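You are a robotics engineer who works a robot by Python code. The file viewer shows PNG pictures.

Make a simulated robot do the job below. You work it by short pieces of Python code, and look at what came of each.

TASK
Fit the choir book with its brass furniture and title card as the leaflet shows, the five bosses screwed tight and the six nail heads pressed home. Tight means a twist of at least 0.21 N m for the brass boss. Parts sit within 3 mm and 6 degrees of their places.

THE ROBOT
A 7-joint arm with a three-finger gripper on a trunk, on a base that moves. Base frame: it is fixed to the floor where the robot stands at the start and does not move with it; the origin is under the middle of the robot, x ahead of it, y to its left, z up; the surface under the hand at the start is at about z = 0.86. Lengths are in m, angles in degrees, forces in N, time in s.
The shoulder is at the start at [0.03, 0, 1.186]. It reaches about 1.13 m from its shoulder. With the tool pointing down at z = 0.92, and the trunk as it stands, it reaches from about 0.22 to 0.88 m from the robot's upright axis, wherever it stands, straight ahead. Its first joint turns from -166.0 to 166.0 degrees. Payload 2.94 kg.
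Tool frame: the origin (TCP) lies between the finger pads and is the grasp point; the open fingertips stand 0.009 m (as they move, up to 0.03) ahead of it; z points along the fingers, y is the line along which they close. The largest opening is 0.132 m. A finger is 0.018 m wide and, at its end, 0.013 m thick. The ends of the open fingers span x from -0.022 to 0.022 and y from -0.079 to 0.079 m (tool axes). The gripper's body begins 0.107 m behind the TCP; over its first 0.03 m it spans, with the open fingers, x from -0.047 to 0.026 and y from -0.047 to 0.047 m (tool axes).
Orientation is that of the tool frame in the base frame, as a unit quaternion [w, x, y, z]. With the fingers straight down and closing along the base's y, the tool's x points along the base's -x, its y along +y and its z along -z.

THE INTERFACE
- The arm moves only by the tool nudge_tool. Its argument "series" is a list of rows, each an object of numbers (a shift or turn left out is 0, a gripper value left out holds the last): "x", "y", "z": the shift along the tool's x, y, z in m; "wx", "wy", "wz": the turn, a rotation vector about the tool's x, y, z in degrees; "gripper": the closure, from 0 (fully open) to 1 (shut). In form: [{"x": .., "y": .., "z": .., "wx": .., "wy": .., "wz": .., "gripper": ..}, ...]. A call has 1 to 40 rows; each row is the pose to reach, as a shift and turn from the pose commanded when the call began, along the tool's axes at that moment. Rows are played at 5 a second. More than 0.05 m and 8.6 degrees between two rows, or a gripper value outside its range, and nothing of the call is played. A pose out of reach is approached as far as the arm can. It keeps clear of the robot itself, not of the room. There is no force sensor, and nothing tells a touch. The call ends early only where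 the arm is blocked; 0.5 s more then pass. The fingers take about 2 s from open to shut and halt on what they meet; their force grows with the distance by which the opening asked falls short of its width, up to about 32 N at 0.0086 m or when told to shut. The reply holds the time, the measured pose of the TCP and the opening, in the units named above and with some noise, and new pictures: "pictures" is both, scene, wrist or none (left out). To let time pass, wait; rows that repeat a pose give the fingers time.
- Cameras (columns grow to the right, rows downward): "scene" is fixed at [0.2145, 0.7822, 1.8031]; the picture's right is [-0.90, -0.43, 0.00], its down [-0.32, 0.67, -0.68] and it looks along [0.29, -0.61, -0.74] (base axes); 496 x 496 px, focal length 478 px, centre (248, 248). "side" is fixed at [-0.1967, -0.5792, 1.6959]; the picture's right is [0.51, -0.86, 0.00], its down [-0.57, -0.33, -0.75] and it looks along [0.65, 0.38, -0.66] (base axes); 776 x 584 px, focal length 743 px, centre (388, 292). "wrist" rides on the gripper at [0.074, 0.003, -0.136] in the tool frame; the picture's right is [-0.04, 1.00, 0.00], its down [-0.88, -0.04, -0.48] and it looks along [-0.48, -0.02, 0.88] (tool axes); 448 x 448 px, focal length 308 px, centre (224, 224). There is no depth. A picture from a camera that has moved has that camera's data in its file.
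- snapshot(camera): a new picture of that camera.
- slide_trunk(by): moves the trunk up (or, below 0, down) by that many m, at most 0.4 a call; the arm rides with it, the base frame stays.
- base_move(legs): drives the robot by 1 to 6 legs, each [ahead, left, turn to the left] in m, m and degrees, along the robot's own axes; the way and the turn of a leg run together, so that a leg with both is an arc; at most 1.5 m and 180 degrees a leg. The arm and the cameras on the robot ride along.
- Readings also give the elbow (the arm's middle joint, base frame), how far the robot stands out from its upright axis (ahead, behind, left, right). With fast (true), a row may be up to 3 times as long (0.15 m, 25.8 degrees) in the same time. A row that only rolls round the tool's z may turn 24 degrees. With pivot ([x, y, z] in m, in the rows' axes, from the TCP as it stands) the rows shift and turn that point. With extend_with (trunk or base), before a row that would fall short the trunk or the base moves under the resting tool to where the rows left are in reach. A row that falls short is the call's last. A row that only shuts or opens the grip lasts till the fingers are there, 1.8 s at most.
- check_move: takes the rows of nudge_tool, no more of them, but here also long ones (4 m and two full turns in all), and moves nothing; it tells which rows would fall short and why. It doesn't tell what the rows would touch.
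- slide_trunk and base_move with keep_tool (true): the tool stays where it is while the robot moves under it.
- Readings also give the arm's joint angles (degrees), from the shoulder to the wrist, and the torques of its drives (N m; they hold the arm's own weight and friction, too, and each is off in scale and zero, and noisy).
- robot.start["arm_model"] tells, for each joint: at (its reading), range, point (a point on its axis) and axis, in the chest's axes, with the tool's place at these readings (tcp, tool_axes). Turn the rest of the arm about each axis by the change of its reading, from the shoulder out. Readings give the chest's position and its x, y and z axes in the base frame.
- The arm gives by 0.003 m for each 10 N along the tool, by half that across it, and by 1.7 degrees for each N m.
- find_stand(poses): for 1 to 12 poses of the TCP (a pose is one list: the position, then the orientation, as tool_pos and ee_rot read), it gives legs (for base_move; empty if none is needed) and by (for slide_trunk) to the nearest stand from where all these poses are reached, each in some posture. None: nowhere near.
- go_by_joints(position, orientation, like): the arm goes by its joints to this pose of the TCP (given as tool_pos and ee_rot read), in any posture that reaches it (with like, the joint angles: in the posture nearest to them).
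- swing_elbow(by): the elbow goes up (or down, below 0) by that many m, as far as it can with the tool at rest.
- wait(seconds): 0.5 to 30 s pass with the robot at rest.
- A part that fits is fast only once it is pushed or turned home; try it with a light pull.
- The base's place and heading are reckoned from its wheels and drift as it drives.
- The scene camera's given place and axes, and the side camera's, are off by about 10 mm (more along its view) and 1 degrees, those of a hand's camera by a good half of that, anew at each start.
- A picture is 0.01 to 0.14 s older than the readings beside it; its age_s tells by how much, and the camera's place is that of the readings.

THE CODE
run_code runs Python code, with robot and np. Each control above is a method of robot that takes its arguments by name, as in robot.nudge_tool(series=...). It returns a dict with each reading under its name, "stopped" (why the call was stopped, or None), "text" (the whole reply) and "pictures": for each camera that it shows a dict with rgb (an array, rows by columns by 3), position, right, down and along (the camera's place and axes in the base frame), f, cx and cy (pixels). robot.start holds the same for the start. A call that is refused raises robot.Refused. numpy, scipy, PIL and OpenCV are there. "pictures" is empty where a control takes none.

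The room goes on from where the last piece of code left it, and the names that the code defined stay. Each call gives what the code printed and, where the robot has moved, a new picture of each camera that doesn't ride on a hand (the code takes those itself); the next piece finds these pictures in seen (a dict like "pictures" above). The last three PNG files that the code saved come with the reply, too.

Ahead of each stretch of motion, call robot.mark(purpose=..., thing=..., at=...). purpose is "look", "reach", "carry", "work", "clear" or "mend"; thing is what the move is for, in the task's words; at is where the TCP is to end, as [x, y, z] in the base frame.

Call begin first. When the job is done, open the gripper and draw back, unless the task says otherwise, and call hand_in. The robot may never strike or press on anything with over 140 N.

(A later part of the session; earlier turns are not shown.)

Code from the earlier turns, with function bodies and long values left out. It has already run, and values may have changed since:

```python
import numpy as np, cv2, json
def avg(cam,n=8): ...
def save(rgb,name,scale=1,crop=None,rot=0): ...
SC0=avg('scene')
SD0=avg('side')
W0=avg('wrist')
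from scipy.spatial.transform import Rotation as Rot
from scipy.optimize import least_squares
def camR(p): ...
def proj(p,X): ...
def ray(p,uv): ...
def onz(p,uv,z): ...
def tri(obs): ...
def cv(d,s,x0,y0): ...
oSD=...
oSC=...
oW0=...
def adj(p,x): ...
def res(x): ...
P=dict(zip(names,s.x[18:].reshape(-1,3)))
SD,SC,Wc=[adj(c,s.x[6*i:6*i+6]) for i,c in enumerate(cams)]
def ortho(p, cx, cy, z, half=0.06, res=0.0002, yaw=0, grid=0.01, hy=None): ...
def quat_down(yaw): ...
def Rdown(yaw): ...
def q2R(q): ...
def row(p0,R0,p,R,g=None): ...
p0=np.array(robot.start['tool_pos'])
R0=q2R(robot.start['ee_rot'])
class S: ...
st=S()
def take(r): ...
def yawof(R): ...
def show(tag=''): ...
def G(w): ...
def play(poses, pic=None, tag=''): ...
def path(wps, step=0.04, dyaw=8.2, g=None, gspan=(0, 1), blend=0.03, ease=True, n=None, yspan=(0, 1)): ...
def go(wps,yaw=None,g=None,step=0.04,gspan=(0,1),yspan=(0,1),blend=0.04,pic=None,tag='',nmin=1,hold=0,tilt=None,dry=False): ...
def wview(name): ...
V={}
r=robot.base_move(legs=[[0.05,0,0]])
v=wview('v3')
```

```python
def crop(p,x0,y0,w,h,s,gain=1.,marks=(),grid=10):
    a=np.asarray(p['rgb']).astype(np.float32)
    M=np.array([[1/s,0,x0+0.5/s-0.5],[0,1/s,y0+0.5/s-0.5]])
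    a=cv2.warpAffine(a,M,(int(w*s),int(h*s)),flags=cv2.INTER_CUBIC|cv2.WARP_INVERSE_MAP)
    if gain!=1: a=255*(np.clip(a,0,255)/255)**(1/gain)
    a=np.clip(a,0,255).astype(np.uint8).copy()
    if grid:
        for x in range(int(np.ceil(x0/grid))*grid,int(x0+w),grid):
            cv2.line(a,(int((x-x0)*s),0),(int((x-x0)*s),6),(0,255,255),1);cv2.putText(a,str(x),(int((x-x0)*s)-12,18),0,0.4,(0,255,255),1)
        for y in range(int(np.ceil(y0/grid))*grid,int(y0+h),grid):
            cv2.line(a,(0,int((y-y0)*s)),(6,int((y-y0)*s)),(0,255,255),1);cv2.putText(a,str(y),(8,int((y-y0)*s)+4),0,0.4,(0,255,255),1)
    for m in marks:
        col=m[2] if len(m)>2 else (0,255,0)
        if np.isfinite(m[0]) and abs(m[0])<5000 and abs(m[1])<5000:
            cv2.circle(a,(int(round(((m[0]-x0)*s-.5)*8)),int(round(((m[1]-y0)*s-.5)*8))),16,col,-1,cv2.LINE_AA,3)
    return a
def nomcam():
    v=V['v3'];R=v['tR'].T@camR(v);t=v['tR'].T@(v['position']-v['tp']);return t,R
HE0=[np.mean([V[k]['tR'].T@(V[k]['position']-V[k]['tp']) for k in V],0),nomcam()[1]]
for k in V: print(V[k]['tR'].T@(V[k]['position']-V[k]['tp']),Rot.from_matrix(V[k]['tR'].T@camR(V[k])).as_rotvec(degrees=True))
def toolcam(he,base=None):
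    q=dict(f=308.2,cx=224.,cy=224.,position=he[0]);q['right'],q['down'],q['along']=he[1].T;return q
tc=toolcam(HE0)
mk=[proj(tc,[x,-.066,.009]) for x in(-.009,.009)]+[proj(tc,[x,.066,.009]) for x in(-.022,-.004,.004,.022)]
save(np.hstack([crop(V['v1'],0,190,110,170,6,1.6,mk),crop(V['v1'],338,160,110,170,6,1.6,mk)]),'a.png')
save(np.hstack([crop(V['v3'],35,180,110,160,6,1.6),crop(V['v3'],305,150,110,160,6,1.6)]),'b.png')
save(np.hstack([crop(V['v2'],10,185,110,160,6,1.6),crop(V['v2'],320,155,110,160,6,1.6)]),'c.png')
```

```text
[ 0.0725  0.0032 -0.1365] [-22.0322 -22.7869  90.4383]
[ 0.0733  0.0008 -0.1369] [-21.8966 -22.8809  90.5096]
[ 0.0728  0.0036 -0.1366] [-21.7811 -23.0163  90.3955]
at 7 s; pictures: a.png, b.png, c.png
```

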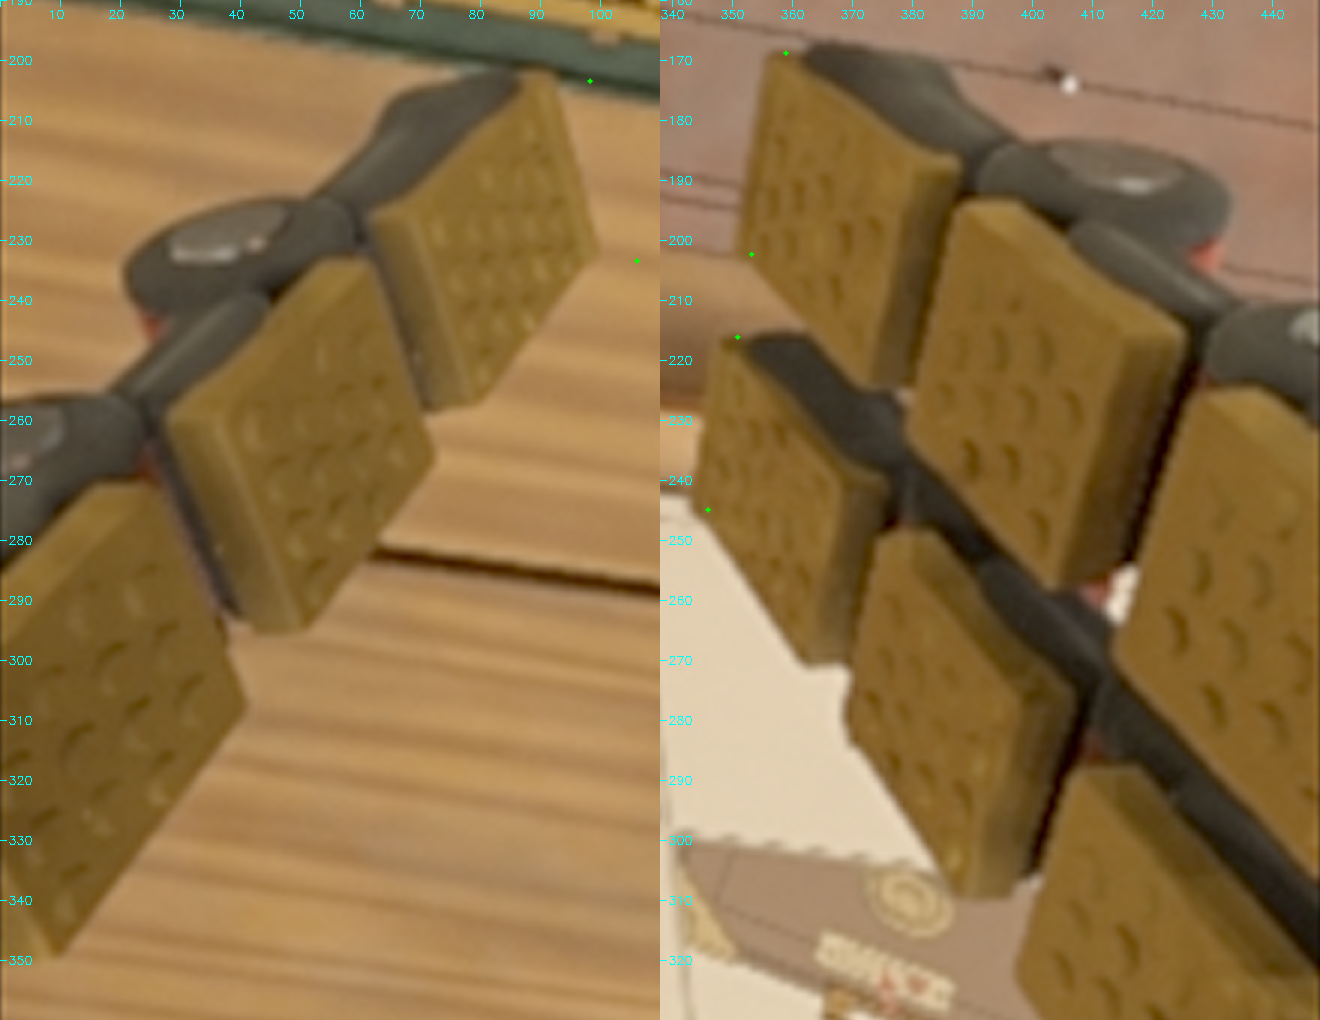

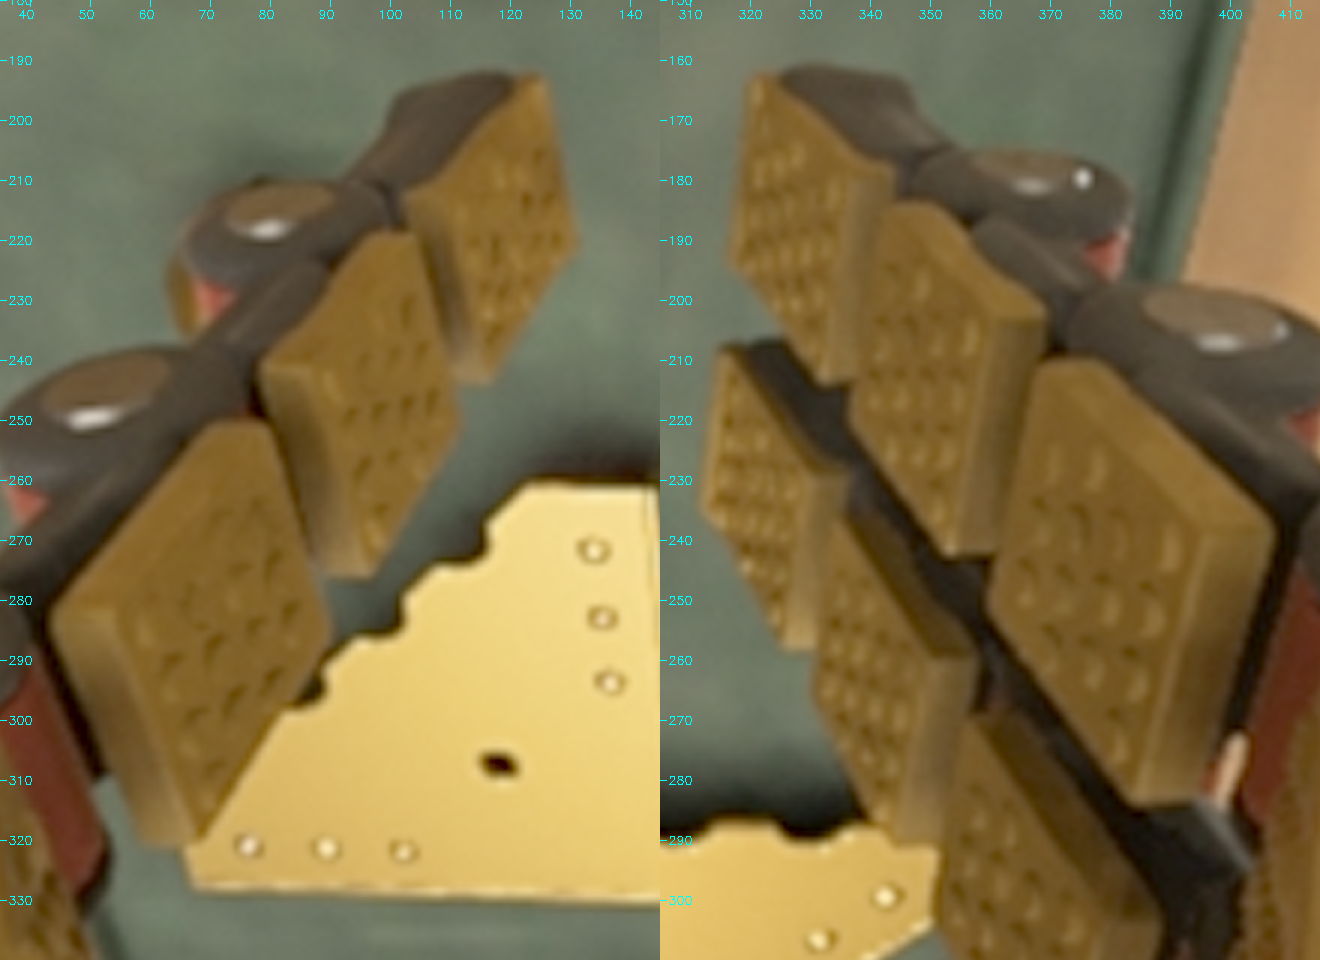

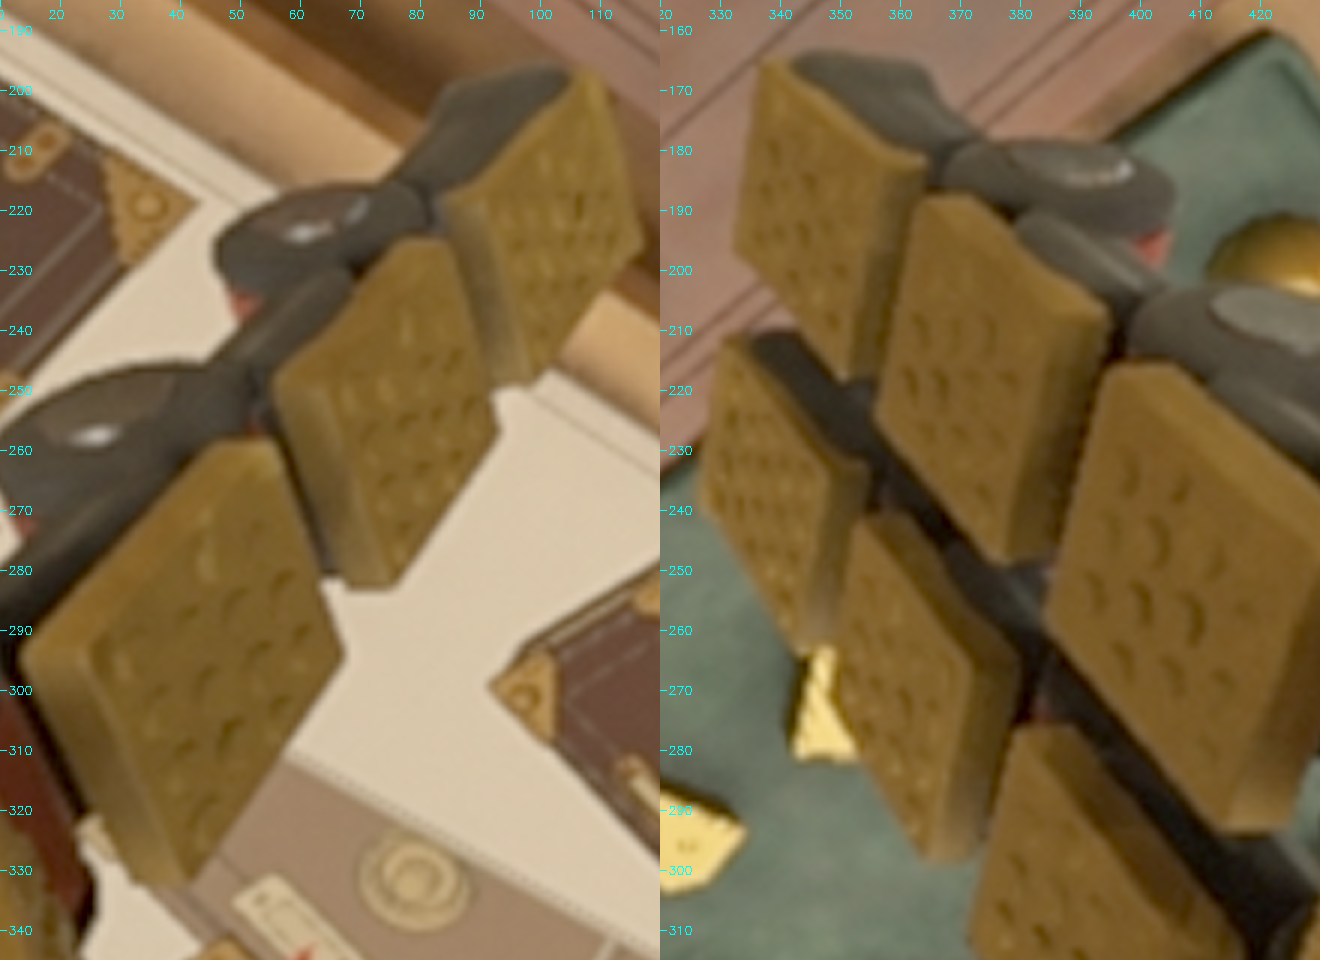

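```python
def blob(p,uv,r,kind='dark',it=3,ch=None,thr=0.5):
    a=np.asarray(p['rgb']).astype(np.float32)
    g=a[...,ch] if ch is not None else (a[...,2] if kind=='bright' else a[...,:2].mean(-1))
    if kind=='dark': g=-g
    u=np.array(uv,float);S_=4
    for _ in range(it):
        n=int(np.ceil(r*1.4*S_));xs=np.arange(-n,n+1)/S_
        X,Y=np.meshgrid(u[0]+xs,u[1]+xs)
        w=cv2.remap(g,(X-.5).astype(np.float32),(Y-.5).astype(np.float32),cv2.INTER_CUBIC,borderMode=cv2.BORDER_REPLICATE)
        d=np.hypot(X-u[0],Y-u[1]);bg=np.median(w[(d>r)&(d<1.4*r)]);pk=w[d<=r].max()
        m=((w>bg+thr*(pk-bg))&(d<=r*1.2)).astype(np.uint8)
        nl,lab=cv2.connectedComponents(m);ii=np.unravel_index(np.argmax(np.where(d<=r,w,-1e9)),w.shape);m=lab==lab[ii]
        u=np.array([X[m].mean(),Y[m].mean()])
    return u
OB={}
def addob(view,d,s=1,ref=None):
    o=OB.setdefault(view,{})
    for k,uv in d.items():
        uv=np.array(uv,float)/s
        if ref:
            if k[0]=='s' or k[0]=='p': uv=blob(V[view],uv,ref*(1 if k[0]=='s' else .7),'bright',thr=.6)
            elif k[0] in 'hk' or k in('dish','cardL','cardR','frL','frR'): uv=blob(V[view],uv,ref,'dark')
        o[k]=uv
V['W0']=dict(W0,tp=np.array(robot.start['tool_pos']),tR=q2R(robot.start['ee_rot']),w=.1319,name='W0',pc=None)
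addob('W0',{k:v for k,v in oW0.items() if k[0] not in 'nt'},1,4)
addob('v1',dict(sFR=(459,329),sC=(812,170),pTR=(668,321),pTL=(812,347),iFR=(508,293),bFR=(413,357),dish=(171,82),cardL=(227,293),cardR=(90,267),frL=(228,367),frR=(99,343),k1a=(331,105),k1b=(330,55),k2a=(36,265),k2b=(44,302)),2,4)
addob('v2',dict(sC=(399,191),sNL=(833,262),sFL=(488,555),pTR=(200,277),pTL=(353,396),pLi=(658,161),pLo=(708,109),iFR=(11,126),iFL=(486,496),iNL=(746,261),hA=(588,590),hC=(727,696),cA=(574,548),cC=(775,701)),2,4)
addob('v3',dict(hA=(106,224),hB=(434,303),hC=(236,614),hD=(587,625),cA=(127,96),cB=(319,305),cC=(302,660),cD=(580,685)),2,7)
PAD=[(0.1319,[(92,201.8),(99.8,231),(356,168.3),(350.4,201),(348.3,216.3),(343,244)]),
     (0.1178,[(110,196.7),(117.2,225.5),(337,164.7),(332,197),(330.7,211.3),(326,239)]),
     (0.1040,[(126,192.3),(131.6,221),(320.4,162),(316.5,194),(314.7,207.5),(311.5,235)])]
def padpts(w,z,hw=0.0087): return np.array([[hw,-w/2,z],[-hw,-w/2,z],[.013+hw,w/2,z],[.013-hw,w/2,z],[-.013+hw,w/2,z],[-.013-hw,w/2,z]])
# nominal mount as used by the picture files
HEn=[np.array([0.0735,0.0025,-0.1365]),Rot.from_rotvec(np.mean([Rot.from_matrix(V[k]['tR'].T@camR(V[k])).as_rotvec() for k in V],0)).as_matrix()]
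def tool_from_cam(v):
    R=camR(v)@HEn[1].T;return v['position']-R@HEn[0],R
for k in ('v1','v2','v3'):
    p,R=tool_from_cam(V[k]);print(k,'cam-cmd',(p-V[k]['pc'])*1000,Rot.from_matrix(R@V[k]['Rc'].T).as_rotvec(degrees=True),'read-cmd',(V[k]['tp']-V[k]['pc'])*1000,Rot.from_matrix(V[k]['tR']@V[k]['Rc'].T).as_rotvec(degrees=True))
def mkcam(v,p,R,he):
    q=dict(f=308.2,cx=224.,cy=224.,rgb=v['rgb'],position=p+R@he[0]);q['right'],q['down'],q['along']=(R@he[1]).T;return q
def prior(v):
    p,R=tool_from_cam(v);d=Rot.from_matrix(v['tR']@R.T).as_rotvec()
    return (p+v['tp'])/2,Rot.from_rotvec(d/2).as_matrix()@R
from scipy.sparse import lil_matrix
def BA(verbose=True):
    global P,SD,SC,HE,TP,ZT
    vs=[k for k in OB];allo=[oSD,oSC]+[OB[k] for k in vs]
    nm=sorted(k for k in set().union(*allo) if sum(k in o for o in allo)>=2)
    X0=[]
    for k in nm:
        X0.append(P[k] if k in P else tri([(c,o[k]) for c,o in zip([SD,SC]+[V[v] for v in vs],allo) if k in o]))
    pri=[prior(V[k]) for k in vs];top=[i for i,k in enumerate(nm) if k[0] in 'bi']
    n0=18+len(PAD);n1=n0+6*len(vs)
    idx=[[i for i,k in enumerate(nm) if k in o] for o in allo];uv=[np.array([o[nm[i]] for i in ii]) for o,ii in zip(allo,idx)]
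    sg=[np.array([(0.3 if nm[i][0] in 'hk' else 1. if nm[i][0] in 'tnB' else 0.5) for i in ii])[:,None] for ii in idx]
    def unpack(x):
        he=[HEn[0]+x[12:15],Rot.from_rotvec(x[15:18]).as_matrix()@HEn[1]]
        tp=[(pri[i][0]+x[n0+6*i:n0+6*i+3],Rot.from_rotvec(x[n0+6*i+3:n0+6*i+6]).as_matrix()@pri[i][1]) for i in range(len(vs))]
        cs=[adj(SD0,x[:6]),adj(SC0,x[6:12])]+[mkcam(V[k],*t,he) for k,t in zip(vs,tp)]
        return he,tp,cs,x[n1:].reshape(-1,3)
    def res(x):
        he,tp,cs,X=unpack(x);r=[]
        for c,ii,u,s_ in zip(cs,idx,uv,sg): r.append(((proj(c,X[ii])-u)/s_).ravel())
        for i,s_ in enumerate((1,1,.55)): r+= [x[6*i:6*i+3]/(0.008*s_),x[6*i+3:6*i+6]/(np.radians(.7)*s_)]
        for i,k in enumerate(vs):
            m=4 if k=='W0' else 1
            r+=[x[n0+6*i:n0+6*i+3]/(0.0006*np.array([m,m,1])),x[n0+6*i+3:n0+6*i+6]/np.radians(.1)]
        tc=toolcam(he)
        for i,(w,u) in enumerate(PAD): r.append((proj(tc,padpts(w,x[18+i]))-np.array(u)).ravel()/0.8)
        r.append([(x[18]-0.009)/0.0005]);r.append((X[top,2]-X[top,2].mean())/0.0002)
        return np.concatenate(r)
    x0=np.r_[np.zeros(18),np.full(len(PAD),0.015),np.zeros(6*len(vs)),np.ravel(X0)]
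    s=least_squares(res,x0,loss='soft_l1',x_scale=1e-3)
    HE,tp,cs,X=unpack(s.x);P=dict(P,**dict(zip(nm,X)));SD,SC=cs[:2];TP=dict(zip(vs,tp));ZT=[(w,z) for (w,_),z in zip(PAD,s.x[18:n0])]
    cov=np.linalg.inv(s.jac.T@s.jac);sd=np.sqrt(np.diag(cov))
    print('cost',s.cost,'HE',HE[0],np.degrees(s.x[15:18]),'sd',sd[12:15]*1000,np.degrees(sd[15:18]),'tips',np.round(ZT,4).tolist())
    for k,c,ii,u,t in zip(vs,cs[2:],idx[2:],uv[2:],tp):
        v=V[k];e=proj(c,X[ii])-u
        if verbose: print(k,'rms %.2f'%np.sqrt((e**2).mean()),{nm[i]:np.round(q,1).tolist() for i,q in zip(ii,e) if np.abs(q).max()>.8},'fit-cam',np.round((t[0]-tool_from_cam(v)[0])*1000,1),'fit-read',np.round((t[0]-v['tp'])*1000,1),'fit-cmd',None if v['pc'] is None else np.round((t[0]-v['pc'])*1000,1))
    tc=toolcam(HE)
    if verbose: print('pad res',[np.round(proj(tc,padpts(w,z))-np.array(u),1).tolist() for (w,u),(_,z) in zip(PAD,ZT)])
    return dict(zip(vs,cs[2:]))
CW=BA()
for k in sorted(P):
    if k[0] in 'hcsi': print(k,P[k])
```

```text
v1 cam-cmd [ 1.0641  1.0212 -0.0323] [ 0.1339 -0.0156  0.0015] read-cmd [0. 0. 0.] [0. 0. 0.]
v2 cam-cmd [ 0.8264 -0.2273 -0.1358] [-0.2517  0.068  -0.0504] read-cmd [-0.3  1.2 -0.5] [-0.2519  0.047   0.0482]
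v3 cam-cmd [-0.1001  3.1018  1.4058] [-0.0442 -0.1628  0.1281] read-cmd [0.4 2.3 1.3] [0.     0.     0.1585]
cost 25.329684870738223 HE [ 0.0721  0.0045 -0.1348] [ 0.1845 -0.2902 -0.2757] sd [0.4031 0.4288 0.6366] [0.1188 0.1408 0.0999] tips [[0.1319, 0.009], [0.1178, 0.0153], [0.104, 0.0205]]
W0 rms 0.12 {} fit-cam [-0.2 -0.6 -0.1] fit-read [-0.1 -1.3  0.5] fit-cmd None
v1 rms 0.10 {} fit-cam [-0.2 -0.6 -0.1] fit-read [ 0.8  0.4 -0.1] fit-cmd [ 0.8  0.4 -0.1]
v2 rms 0.24 {'cC': [-0.2, -1.0]} fit-cam [-1.1  0.8 -0.5] fit-read [ 0.1 -0.6 -0.1] fit-cmd [-0.2  0.6 -0.6]
v3 rms 0.09 {} fit-cam [ 0.4 -0.3  0.2] fit-read [-0.1  0.5  0.3] fit-cmd [0.3 2.8 1.6]
pad res [[[0.3, 0.4], [0.3, 0.5], [-0.2, 0.1], [-0.2, 0.2], [-0.7, -0.1], [-0.3, 0.3]], [[-0.0, 0.0], [-0.5, -0.1], [-0.0, 0.2], [0.5, -0.3], [-0.3, -0.0], [0.5, -0.4]], [[-0.4, 0.2], [-0.1, -0.4], [-0.0, 0.2], [0.3, -0.7], [0.5, 0.1], [0.6, -0.6]]]
cA [0.696  0.2425 0.8755]
cB [0.6598 0.3296 0.8773]
cC [0.7452 0.5119 0.8781]
cD [0.6015 0.5754 0.8782]
cardL [ 0.5943 -0.4049  0.8731]
cardR [ 0.57  -0.506  0.873]
hA [0.7249 0.2778 0.8779]
hB [0.6155 0.3419 0.8778]
hC [0.7656 0.4711 0.8779]
hD [0.589  0.5317 0.8779]
iFL [0.6528 0.1271 0.9419]
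iFR [ 0.5846 -0.1896  0.9419]
iNL [0.4532 0.1699 0.9419]
iNR [ 0.3848 -0.1467  0.9419]
sC [ 0.5143 -0.0086  0.9545]
sFL [0.6862 0.1486 0.9557]
sFR [ 0.6067 -0.2233  0.9544]
sNL [0.4319 0.203  0.9557]
sNR [ 0.3525 -0.1681  0.9538]
at 7 s; pictures: none, as the robot has not moved
```

```python
def tipz(w): return 0.030-(0.065-np.sqrt(0.065**2-(w/2-0.018)**2))
c3=CW['v3']
phi=np.degrees(np.arctan2(*(P['hB']-P['cB'])[1::-1]));print(phi)
save(ortho(c3,P['hB'][0],P['hB'][1],0.8779,0.075,0.00015,yaw=165.3-45),'a.png')
save(np.hstack([crop(c3,0,35,140,150,5,1.8),crop(c3,50,250,140,150,5,1.8)]),'b.png')
save(np.hstack([crop(SD0,75,165,75,50,10,1.5),crop(SD0,215,165,75,50,10,1.5)]),'c.png')
```

```text
164.5146447630953
at 7 s; pictures: a.png, b.png, c.png
```

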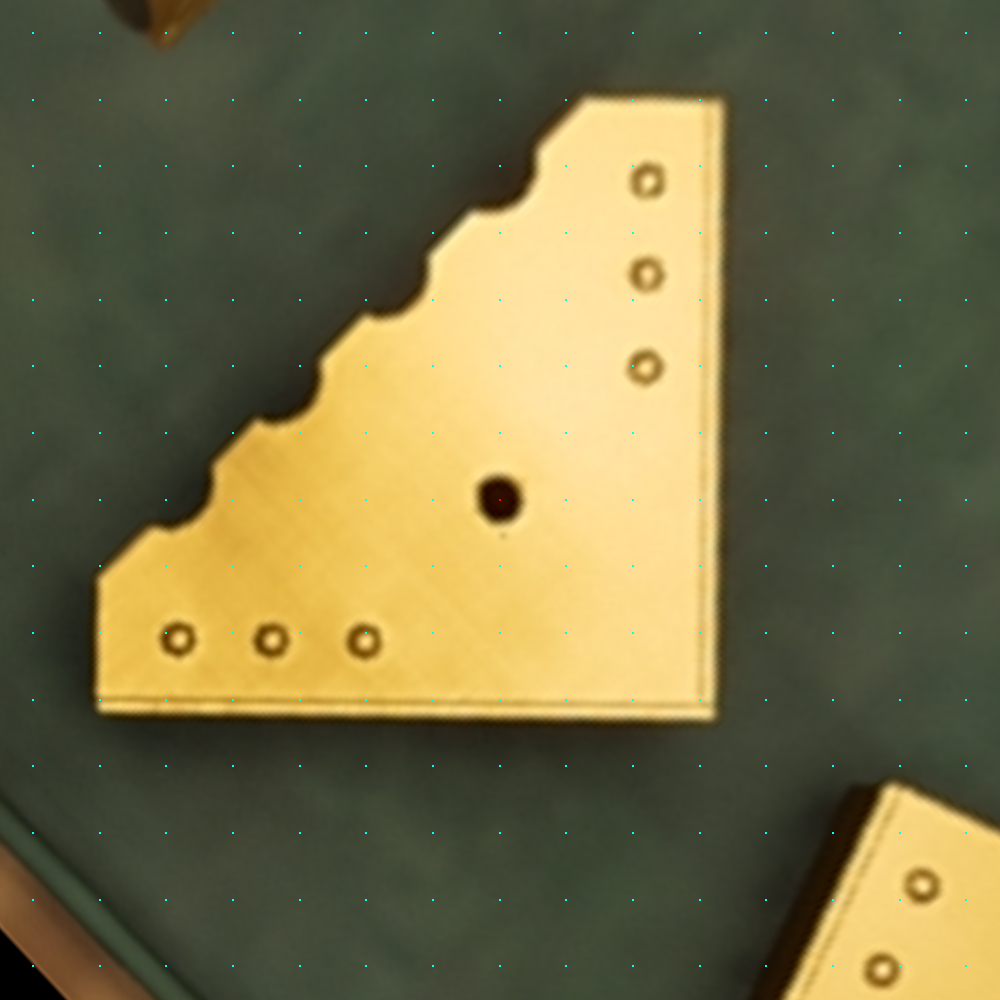

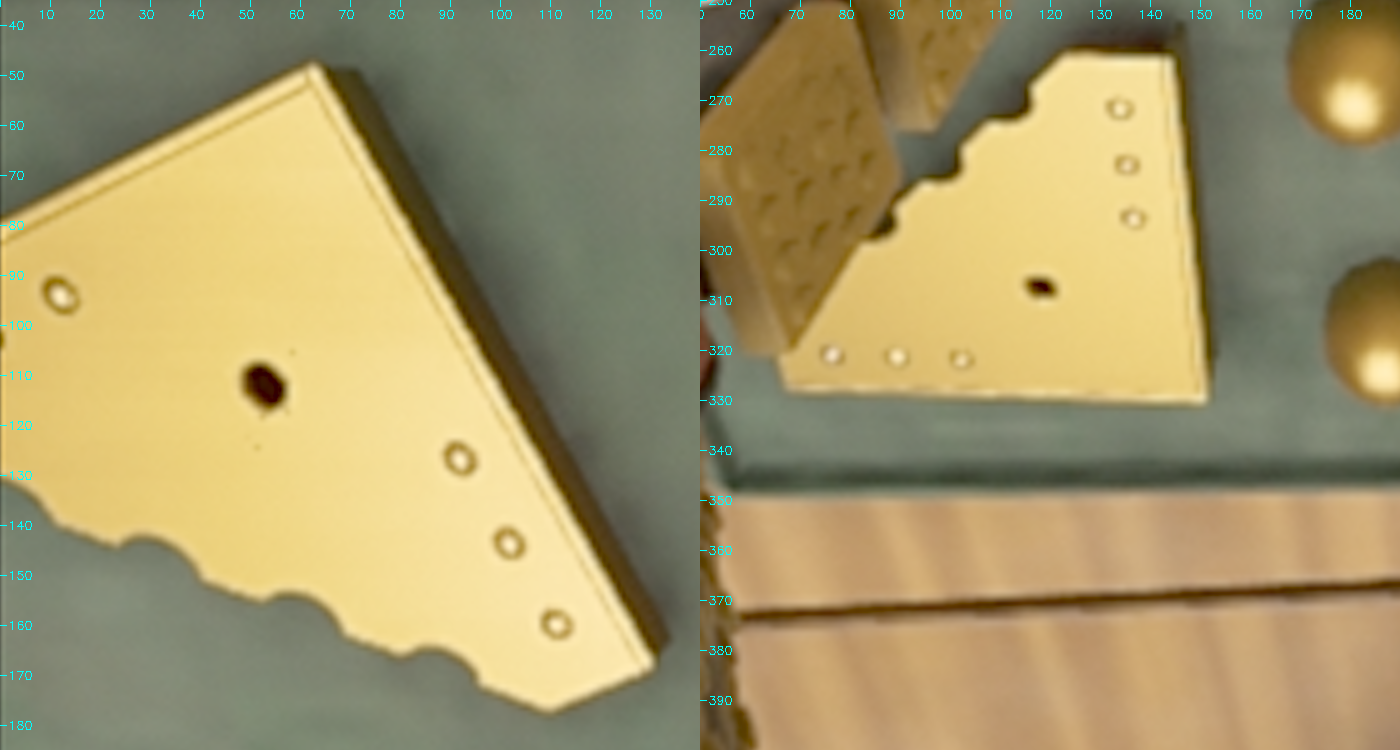

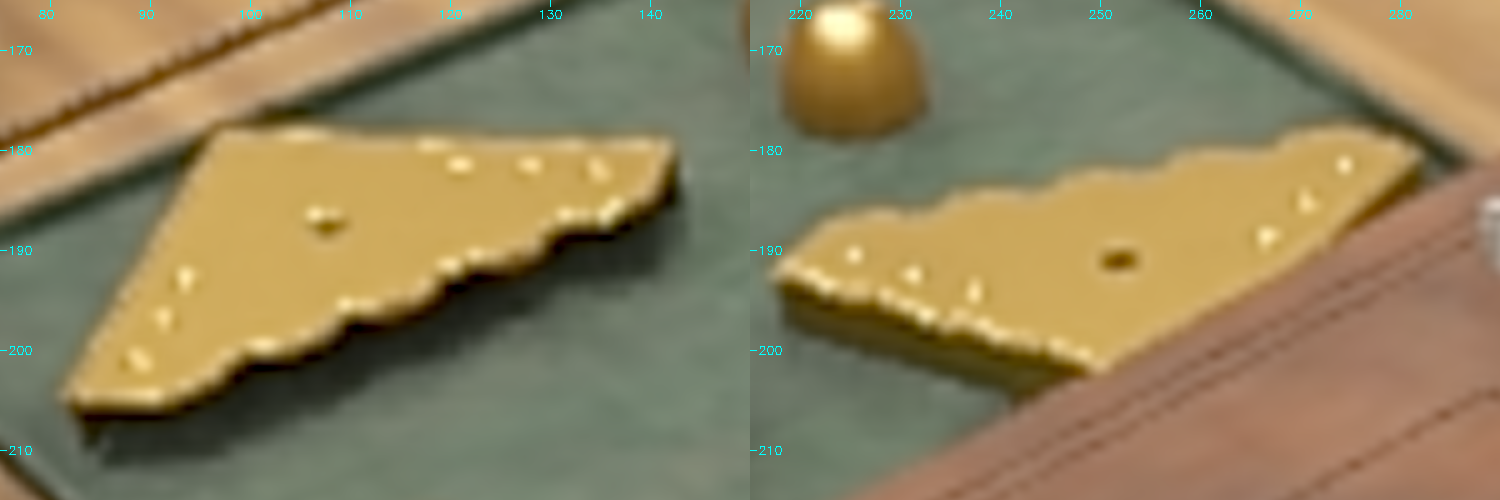

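```python
def samp(g,uv): 
    uv=np.asarray(uv);sh=uv.shape[:-1];u=uv.reshape(-1,1,2).astype(np.float32)-.5
    out=np.concatenate([cv2.remap(g,u[i:i+30000,:,0],u[i:i+30000,:,1],cv2.INTER_CUBIC,borderMode=cv2.BORDER_REPLICATE) for i in range(0,len(u),30000)])
    return out.reshape(sh)
def segs2pts(segs,ds=0.002,trim=0.0015):
    X=[];N=[]
    for a,b in segs:
        a=np.array(a,float);b=np.array(b,float)
        if len(a)==2: a=np.r_[a,0];b=np.r_[b,0]
        L=np.linalg.norm(b-a);t=(b-a)/L
        for s in np.linspace(trim,L-trim,max(2,int(L/ds))): X.append(a+t*s);N.append([t[1],-t[0],0])  # outward for CCW
    return np.array(X),np.array(N)
def circ(c,r,n=24,sign=1,z=0,a0=0,a1=360):
    a=np.radians(np.linspace(a0,a1,n,endpoint=False));N=np.stack([np.cos(a),np.sin(a),0*a],1)
    return np.array([c[0],c[1],z])+r*N,sign*N
def cat(*ms): return np.vstack([m[0] for m in ms]),np.vstack([m[1] for m in ms])
def fingermask(w,pad=3):
    m=np.zeros((448,448),np.uint8);tc=toolcam(HE);z=tipz(w)
    for xc,sg in ((0,-1),(.013,1),(-.013,1)):
        for (z0,z1,y1,hx) in ((z+.0005,z-.02,.014,.0095),(z-.018,z-.075,.021,.0115)):
            pts=np.array([[xc+a*hx,sg*(w/2+b),c] for a in(-1,1) for b in(0,y1) for c in(z0,z1)])
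            cv2.fillConvexPoly(m,cv2.convexHull(np.round(proj(tc,pts)-.5).astype(np.int32)),1)
    m[385:]=1
    return cv2.dilate(m,np.ones((2*pad+1,2*pad+1),np.uint8))>0
def edgefit(cam,model,p,R,free=(0,1,5),rng=(6,3,2,1.5),mask=None,gray=None,pol=1,minc=8,prior=None,bias=True,quiet=False,line=False):
    X,N=model;a=np.asarray(cam['rgb']).astype(np.float32)
    g=gray(a) if gray else (a[...,0]*.6+a[...,1]*.4)
    g=np.ascontiguousarray(g,np.float32);x=np.zeros(7);p=np.array(p,float);free=list(free)+([6] if bias else [])
    def pose(x): return p+x[:3],Rot.from_rotvec(x[3:6]).as_matrix()@R
    H,W=g.shape
    for rg in rng:
        pp,RR=pose(x);u=proj(cam,X@RR.T+pp);T=np.cross([0,0,1.],N)
        t=proj(cam,(X+T*1e-4)@RR.T+pp)-u;t/=np.linalg.norm(t,axis=1)[:,None];n=np.stack([t[:,1],-t[:,0]],1)
        n*=np.sign(((proj(cam,(X+N*1e-4)@RR.T+pp)-u)*n).sum(1))[:,None]
        s=np.arange(-rg,rg+.01,.1)
        def pr(o): return sum(samp(g,u[:,None]+n[:,None]*(s+o)[None,:,None]+t[:,None]*k) for k in(-.7,0,.7))/3
        d=((pr(-1.5)+pr(1.5))/2-pr(0)) if line else pol*(pr(-.6)-pr(.6)) if pol else np.abs(pr(-.6)-pr(.6))
        i=np.argmax(d,1);c=d.max(1);ok=(c>minc)&(i>0)&(i<len(s)-1)&(u[:,0]>3)&(u[:,0]<W-3)&(u[:,1]>3)&(u[:,1]<H-3)
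        if mask is not None: ok&=~mask[np.clip(u[:,1].astype(int),0,H-1),np.clip(u[:,0].astype(int),0,W-1)]
        e=u+n*s[i][:,None]
        def res(y):
            z=x.copy();z[free]=y;pp,RR=pose(z)
            r=(((proj(cam,X[ok]@RR.T+pp)-e[ok])*n[ok]).sum(1)+z[6]*1000)/0.25
            if prior is not None: r=np.r_[r,z[:6]/prior*3]
            return np.r_[r,z[6]*1000/0.15]
        so=least_squares(res,x[free],loss='cauchy',f_scale=max(1,rg/1.5),x_scale=1e-3);x[free]=so.x
    pp,RR=pose(x);r=so.fun[:ok.sum()]*.25
    if not quiet: print(' fit n',ok.sum(),'/',len(ok),'med %.2f'%np.median(np.abs(r)),'bias %.2f'%(x[6]*1000),'d mm',np.round(x[:3]*1000,2),'deg',np.round(np.degrees(x[3:6]),2))
    st.dbg=[(*q,(255,0,0)) for q in e[ok]]+[(*q,(0,255,0)) for q in proj(cam,X@RR.T+pp)]
    return pp,RR
def Rz(a): return Rot.from_euler('z',a,degrees=True).as_matrix()
def ang(R): return float(np.degrees(np.arctan2(R[1,0],R[0,0])))
q=1e-3
def platemodel(c=46.4,L=92.6,h=33.4):
    e=L/2**.5;ue=e-c;ve=e-(h-ue)
    sg=[((-c,0),(ue,-e)),((ue,-e),(h,-ve)),((h,-ve),(h,-41)),((h,-27),(h,-18)),((h,-4.5),(h,4.5)),((h,18),(h,27)),((h,41),(h,ve)),((h,ve),(ue,e)),((ue,e),(-c,0))]
    return cat(segs2pts([(np.array(a)*q,np.array(b)*q) for a,b in sg]),circ((0,0),.0034,16,-1))
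MP=platemodel()
PL={}
for k,f in dict(B=164.5,A=50,C=-62.3,D=-105.5).items():
    PL[k]=edgefit(c3,MP,P['h'+k],Rz(f),mask=fingermask(.104));print(k,PL[k][0],ang(PL[k][1]))
    if k=='B': save(crop(c3,140,45,140,190,5,1,st.dbg),'a.png')
print(edgefit(c3,MP,*PL['B'],free=range(6),mask=fingermask(.104))[0])
print('tilt fit-cmd',Rot.from_matrix(TP['v3'][1]@V['v3']['Rc'].T).as_rotvec(degrees=True))
off=np.array([0.0003,0.0026,0.0014])
pB,RB=PL['B'];tg=pB+RB@[-0.0065,0,0];tg[2]=0.8779-0.005+tipz(0.08)
print(tg)
go([tg-off],yaw=ang(RB)-90-0.1,g=G(0.096),step=0.03)
v=wview('v4');save(v['rgb'],'b.png',2)
```

```text
fit n 150 / 150 med 0.09 bias 0.11 d mm [-0.33  0.2   0.  ] deg [0.  0.  0.1]
B [0.6152 0.3421 0.8778] 164.59812814170044
 fit n 115 / 150 med 0.08 bias 0.01 d mm [0.01 0.45 0.  ] deg [ 0.    0.   -0.06]
A [0.7249 0.2782 0.8779] 49.9416725037282
 fit n 117 / 150 med 0.06 bias 0.33 d mm [ 0.09 -0.34  0.  ] deg [ 0.    0.   -1.65]
C [0.7657 0.4708 0.8779] -63.95440985685299
 fit n 124 / 150 med 0.09 bias 0.37 d mm [-0.04 -0.41  0.  ] deg [ 0.    0.   -0.82]
D [0.589  0.5313 0.8779] -106.32170632764522
 fit n 150 / 150 med 0.07 bias -0.00 d mm [-0.02 -0.12  0.4 ] deg [0.25 0.15 0.02]
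[0.6152 0.3419 0.8782]
tilt fit-cmd [-0.0044 -0.0795  0.1513]
[0.6215 0.3403 0.8991]
 t 8.9 p [0.6211 0.3386 0.8991] yaw 74.31 err mm [-0.06  0.86  1.44] deg [-0.34 -0.12 -0.19] w 0.0958 | j [-32.1  31.9  26.7  80.5  -0.3  40.6 -42. ] tq [  0.54 -26.15 -27.81  -8.58  -0.01   0.17   0.01]
at 9 s; pictures: scene, side, a.png, b.png
```

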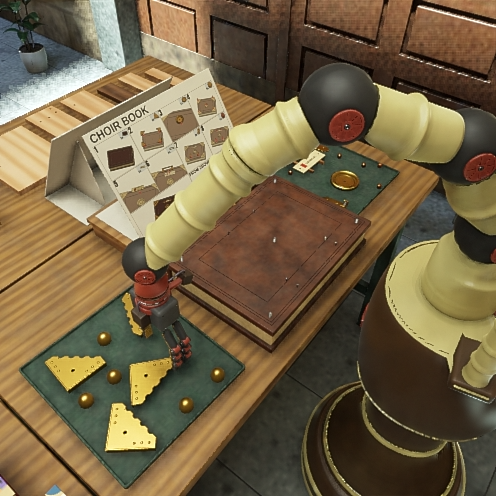

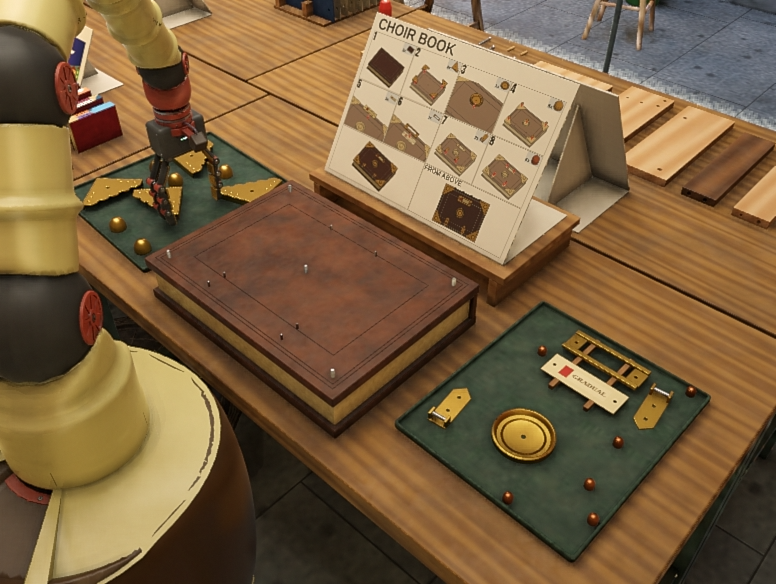

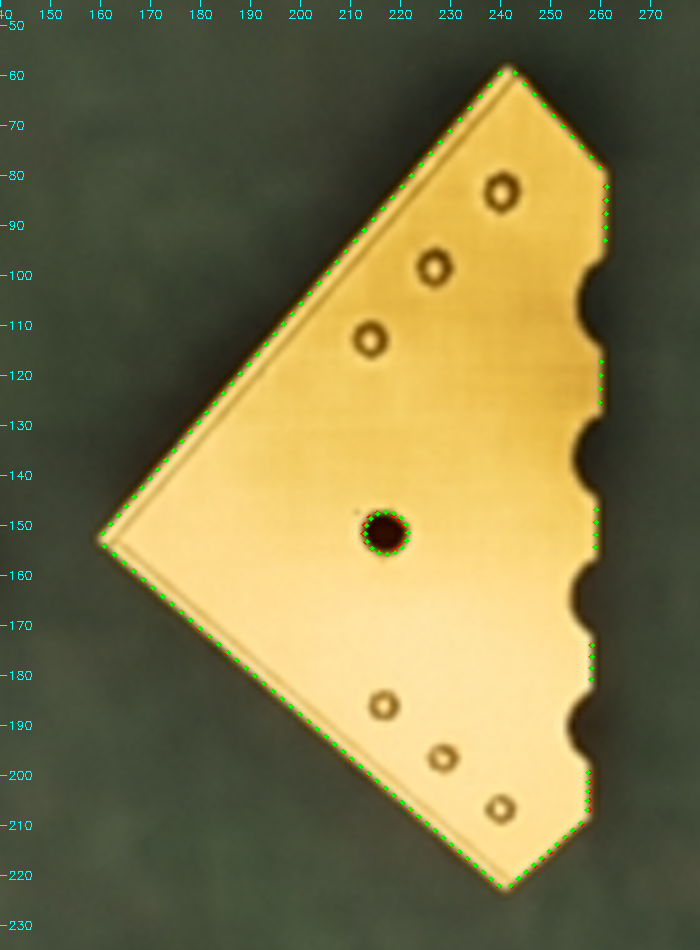

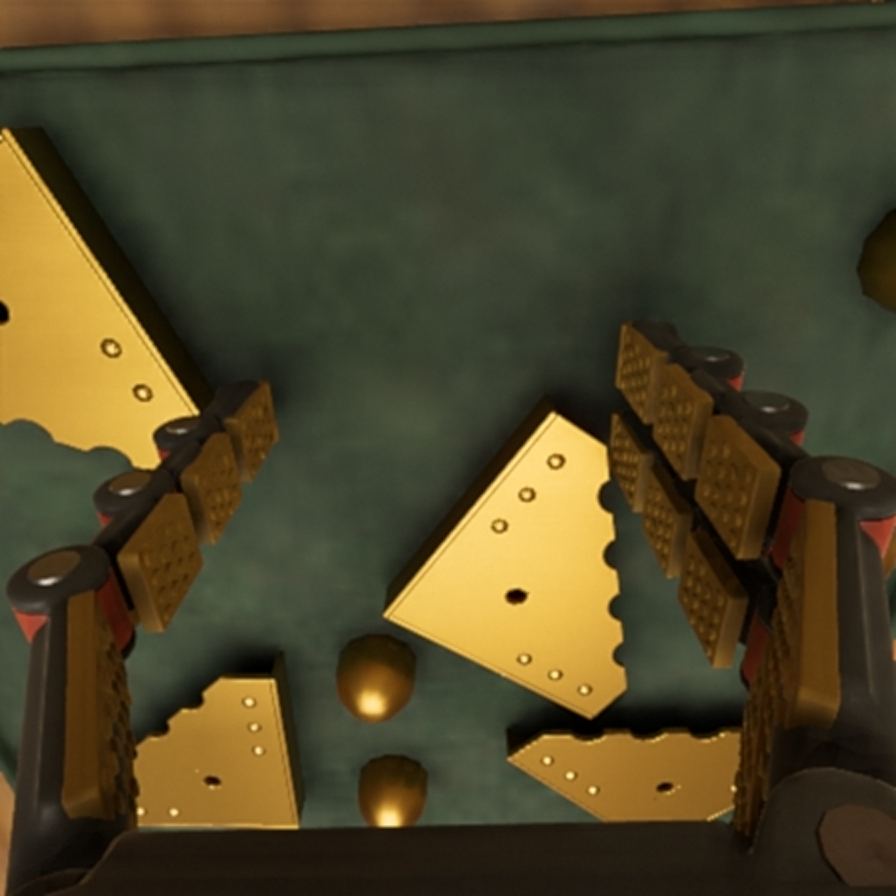

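```python
addob('v4',dict(hC=(212,780),hD=(665,787),cA=(6,128)),2,7)
PAD.append((0.096,[(134.5,190.5),(139.5,219),(311,161),(307.5,192.5),(306,206.5),(303,233)]));PAD.pop()
CW=BA();c4=CW['v4']
h=onz(c4,blob(c4,(258,298),7),0.8779);cc=onz(c4,(192,307.5),0.8779);f=np.degrees(np.arctan2(*(h-cc)[1::-1]));print(h,f)
PL['B']=edgefit(c4,MP,h,Rz(f),mask=fingermask(.096));print(PL['B'][0],ang(PL['B'][1]))
print(edgefit(c4,MP,*PL['B'],free=range(6),mask=fingermask(.096))[0])
sc_=dict(SC,rgb=seen['scene']['rgb'])
save(np.hstack([ortho(SC,0.65,0.44,0.876,0.2,0.0006,grid=0.02),ortho(sc_,0.65,0.44,0.876,0.2,0.0006,grid=0.02)]),'a.png')
save(ortho(c4,0.63,0.42,0.8779,0.13,0.0003,grid=0.01),'b.png')
```

```text
cost 26.691542534227086 HE [ 0.0721  0.0045 -0.1348] [ 0.1898 -0.2893 -0.2749] sd [0.3813 0.3957 0.6343] [0.1091 0.1316 0.0972] tips [[0.1319, 0.009], [0.1178, 0.0153], [0.104, 0.0205]]
W0 rms 0.12 {} fit-cam [-0.2 -0.6 -0.1] fit-read [-0.1 -1.3  0.5] fit-cmd None
v1 rms 0.10 {} fit-cam [-0.2 -0.6 -0.1] fit-read [ 0.8  0.4 -0.1] fit-cmd [ 0.8  0.4 -0.1]
v2 rms 0.26 {'cC': [-0.2, -1.0]} fit-cam [-1.1  0.8 -0.6] fit-read [ 0.  -0.7 -0.2] fit-cmd [-0.3  0.5 -0.7]
v3 rms 0.09 {} fit-cam [ 0.2 -0.6  0.1] fit-read [-0.3  0.2  0.2] fit-cmd [0.1 2.5 1.5]
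v4 rms 0.07 {} fit-cam [-0.   0.6 -0.5] fit-read [0.4 0.1 0.8] fit-cmd [0.4 1.  2.3]
pad res [[[0.3, 0.4], [0.3, 0.5], [-0.2, 0.1], [-0.2, 0.2], [-0.7, -0.1], [-0.3, 0.3]], [[-0.0, 0.0], [-0.5, -0.1], [-0.0, 0.2], [0.5, -0.3], [-0.3, -0.0], [0.5, -0.4]], [[-0.4, 0.2], [-0.1, -0.4], [-0.0, 0.2], [0.3, -0.7], [0.5, 0.1], [0.6, -0.6]]]
[0.6202 0.4125 0.8779] 172.82580384156057
 fit n 145 / 150 med 0.13 bias 0.11 d mm [-0.2   0.12  0.  ] deg [0.   0.   0.17]
[0.62   0.4127 0.8779] 172.9916627636957
 fit n 145 / 150 med 0.10 bias -0.03 d mm [-0.04  0.02 -0.09] deg [ 0.43 -0.19 -0.04]
[0.62   0.4127 0.8778]
at 9 s; pictures: a.png, b.png
```

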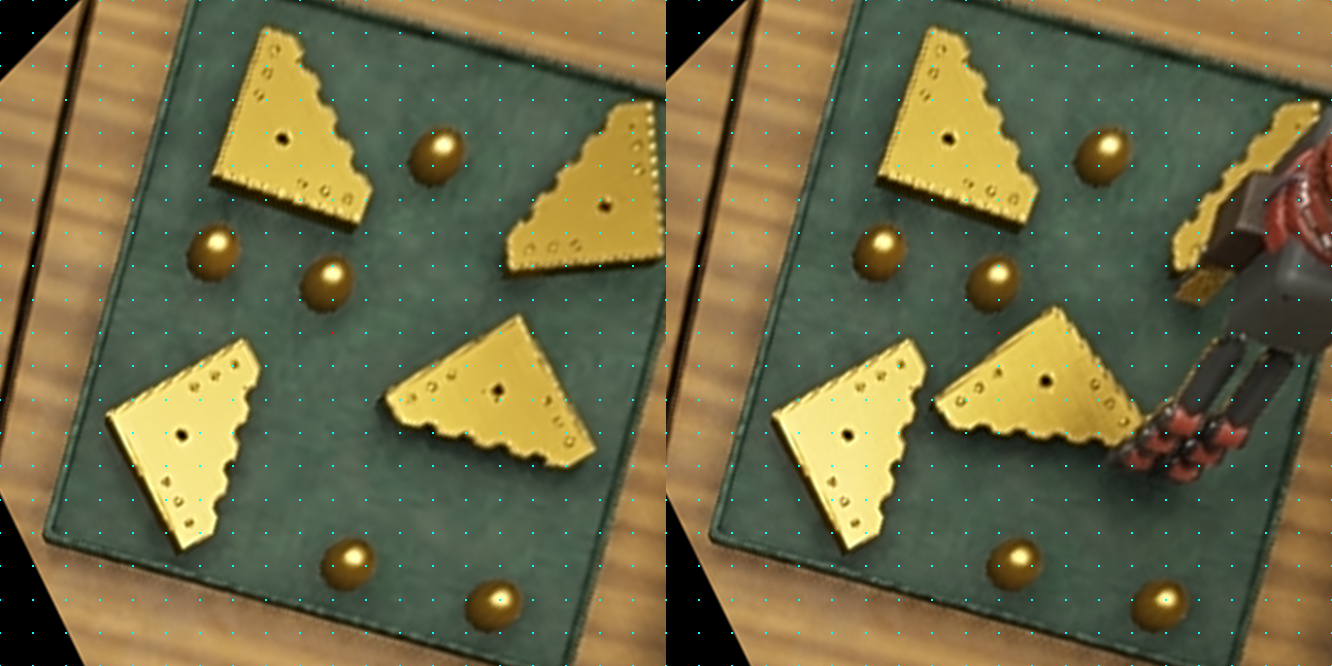

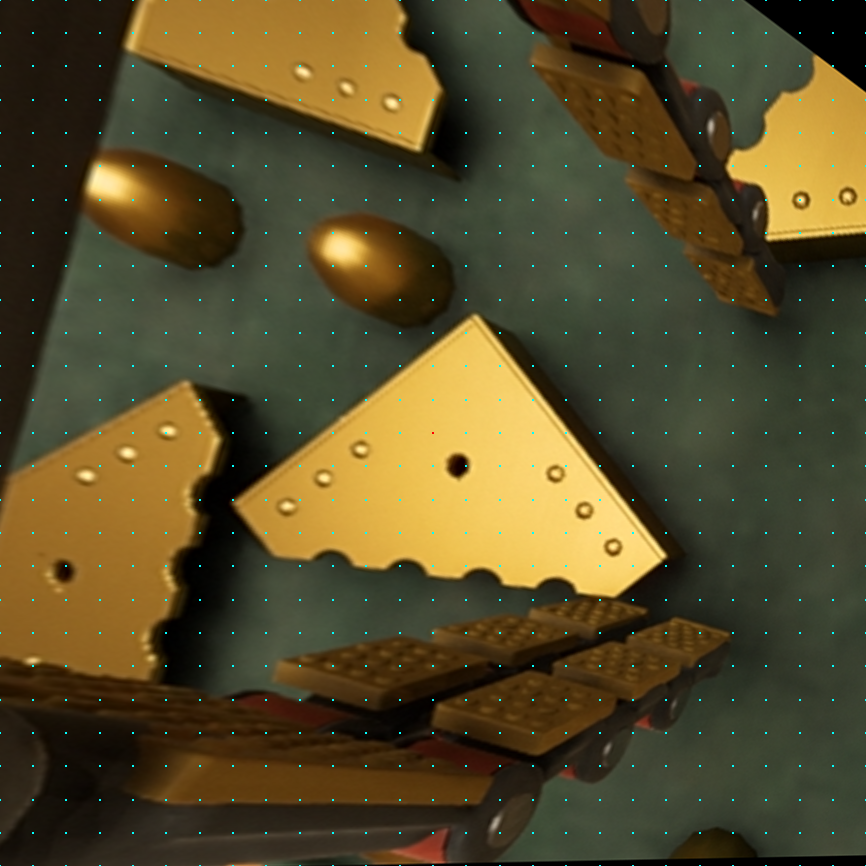

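```python
off=np.array([0.0003,0.0012,0.0020])
pB,RB=PL['B'];tg=pB+RB@[-0.0065,0,0];tg[2]=0.8779-0.005+tipz(0.08)
robot.mark(purpose='mend',thing='corner plate',at=tg.tolist())
t=tg-off
go([st.pc+[0,0,0.028],t+[0,0,0.028],t],yaw=ang(RB)-90,step=0.025,blend=0.02,yspan=(0.15,0.8))
v=wview('v5');save(v['rgb'],'b.png',2)
def tcam(v): return dict(toolcam(HE),rgb=v['rgb'])
def inhand(v,model,pw,Rw,free=range(6),**kw):
    p,R=prior(v);return edgefit(tcam(v),model,R.T@(pw-p),R.T@Rw,free=free,mask=fingermask(v['w']),**kw)
def pr(tag,p,R): print(tag,np.round(p*1000,2),'tilt',np.round(np.degrees(R[:2,2]),2),'ang %.2f'%ang(R))
ph,Rh=inhand(v,MP,*PL['B']);pr('plate in tool',ph,Rh)
```

```text
t 10.6 p [0.6252 0.4102 0.8993] yaw 83.03 err mm [-1.   -0.47  2.24] deg [-0.01 -0.16  0.04] w 0.0958 | j [-37.1  37.7  23.9  73.2  -0.2  44.7 -45.8] tq [  0.56 -28.25 -28.49  -8.68   0.07   0.12   0.  ] 
 fit n 150 / 150 med 0.07 bias -0.24 d mm [ 0.89 -0.08  0.44] deg [-0.26 -0.16 -0.15]
plate in tool [-0.72  5.86 20.84] tilt [ 0.19 -0.47] ang 89.90
at 11 s; pictures: scene, side, b.png
```

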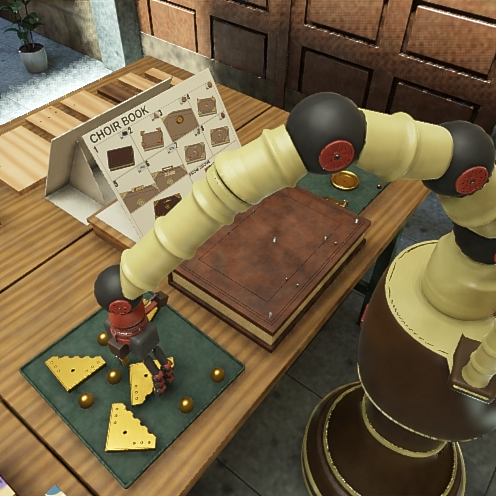

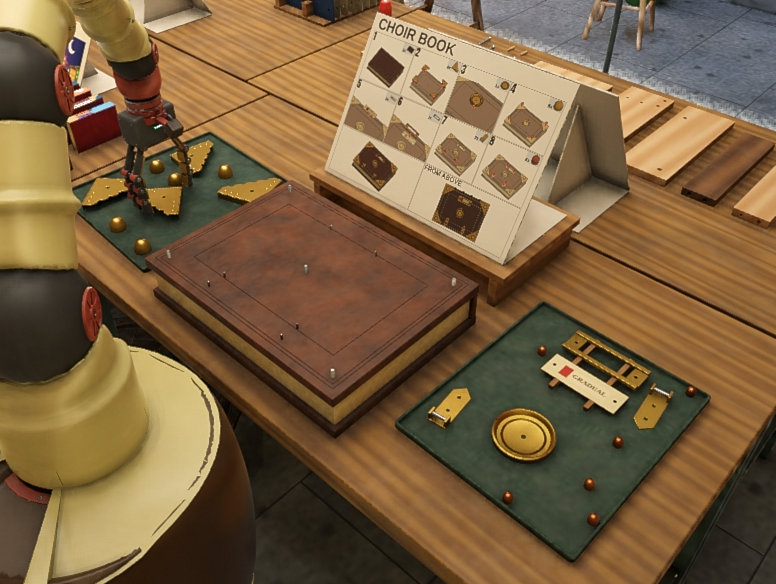

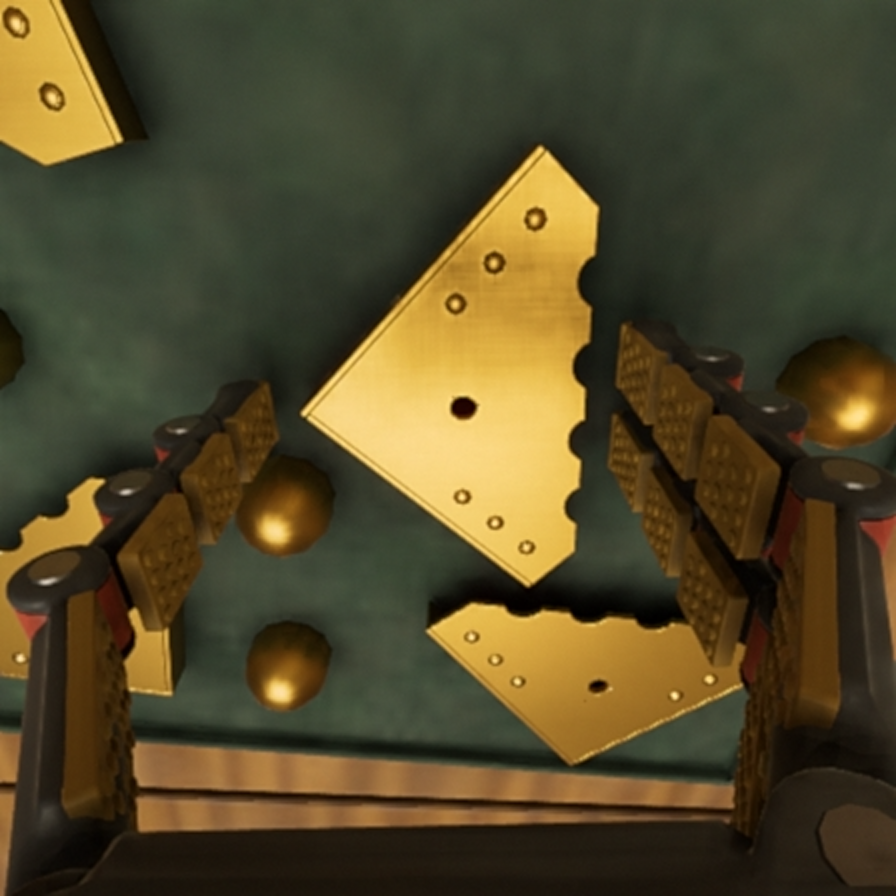

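```python
def grip(w,pic=None,tag='grip'): return play([(st.pc,st.Rc,G(w))],pic,tag)
robot.mark(purpose='reach',thing='corner plate',at=st.p.tolist())
grip(0.073)
v=wview('v6');ph,Rh=edgefit(tcam(v),MP,ph,Rh,free=range(6),mask=fingermask(v['w']));pr('plate in tool',ph,Rh)
save(crop(v,100,60,260,260,4,1.3),'a.png')
```

```text
grip t 12.3 p [0.6253 0.4116 0.8995] yaw 83.03 err mm [-0.9   0.93  2.44] deg [-0.09 -0.08  0.04] w 0.0798 | j [-37.1  37.8  23.8  73.1  -0.2  44.9 -45.8] tq [  1.1  -28.16 -28.57  -8.75  -0.05   0.23   0.11] 
 fit n 134 / 150 med 0.09 bias -0.29 d mm [-0.1   0.5   0.18] deg [ 0.2  -0.23  0.01]
plate in tool [-0.82  6.36 21.02] tilt [ 0.42 -0.27] ang 89.91
at 12 s; pictures: scene, side, a.png
```

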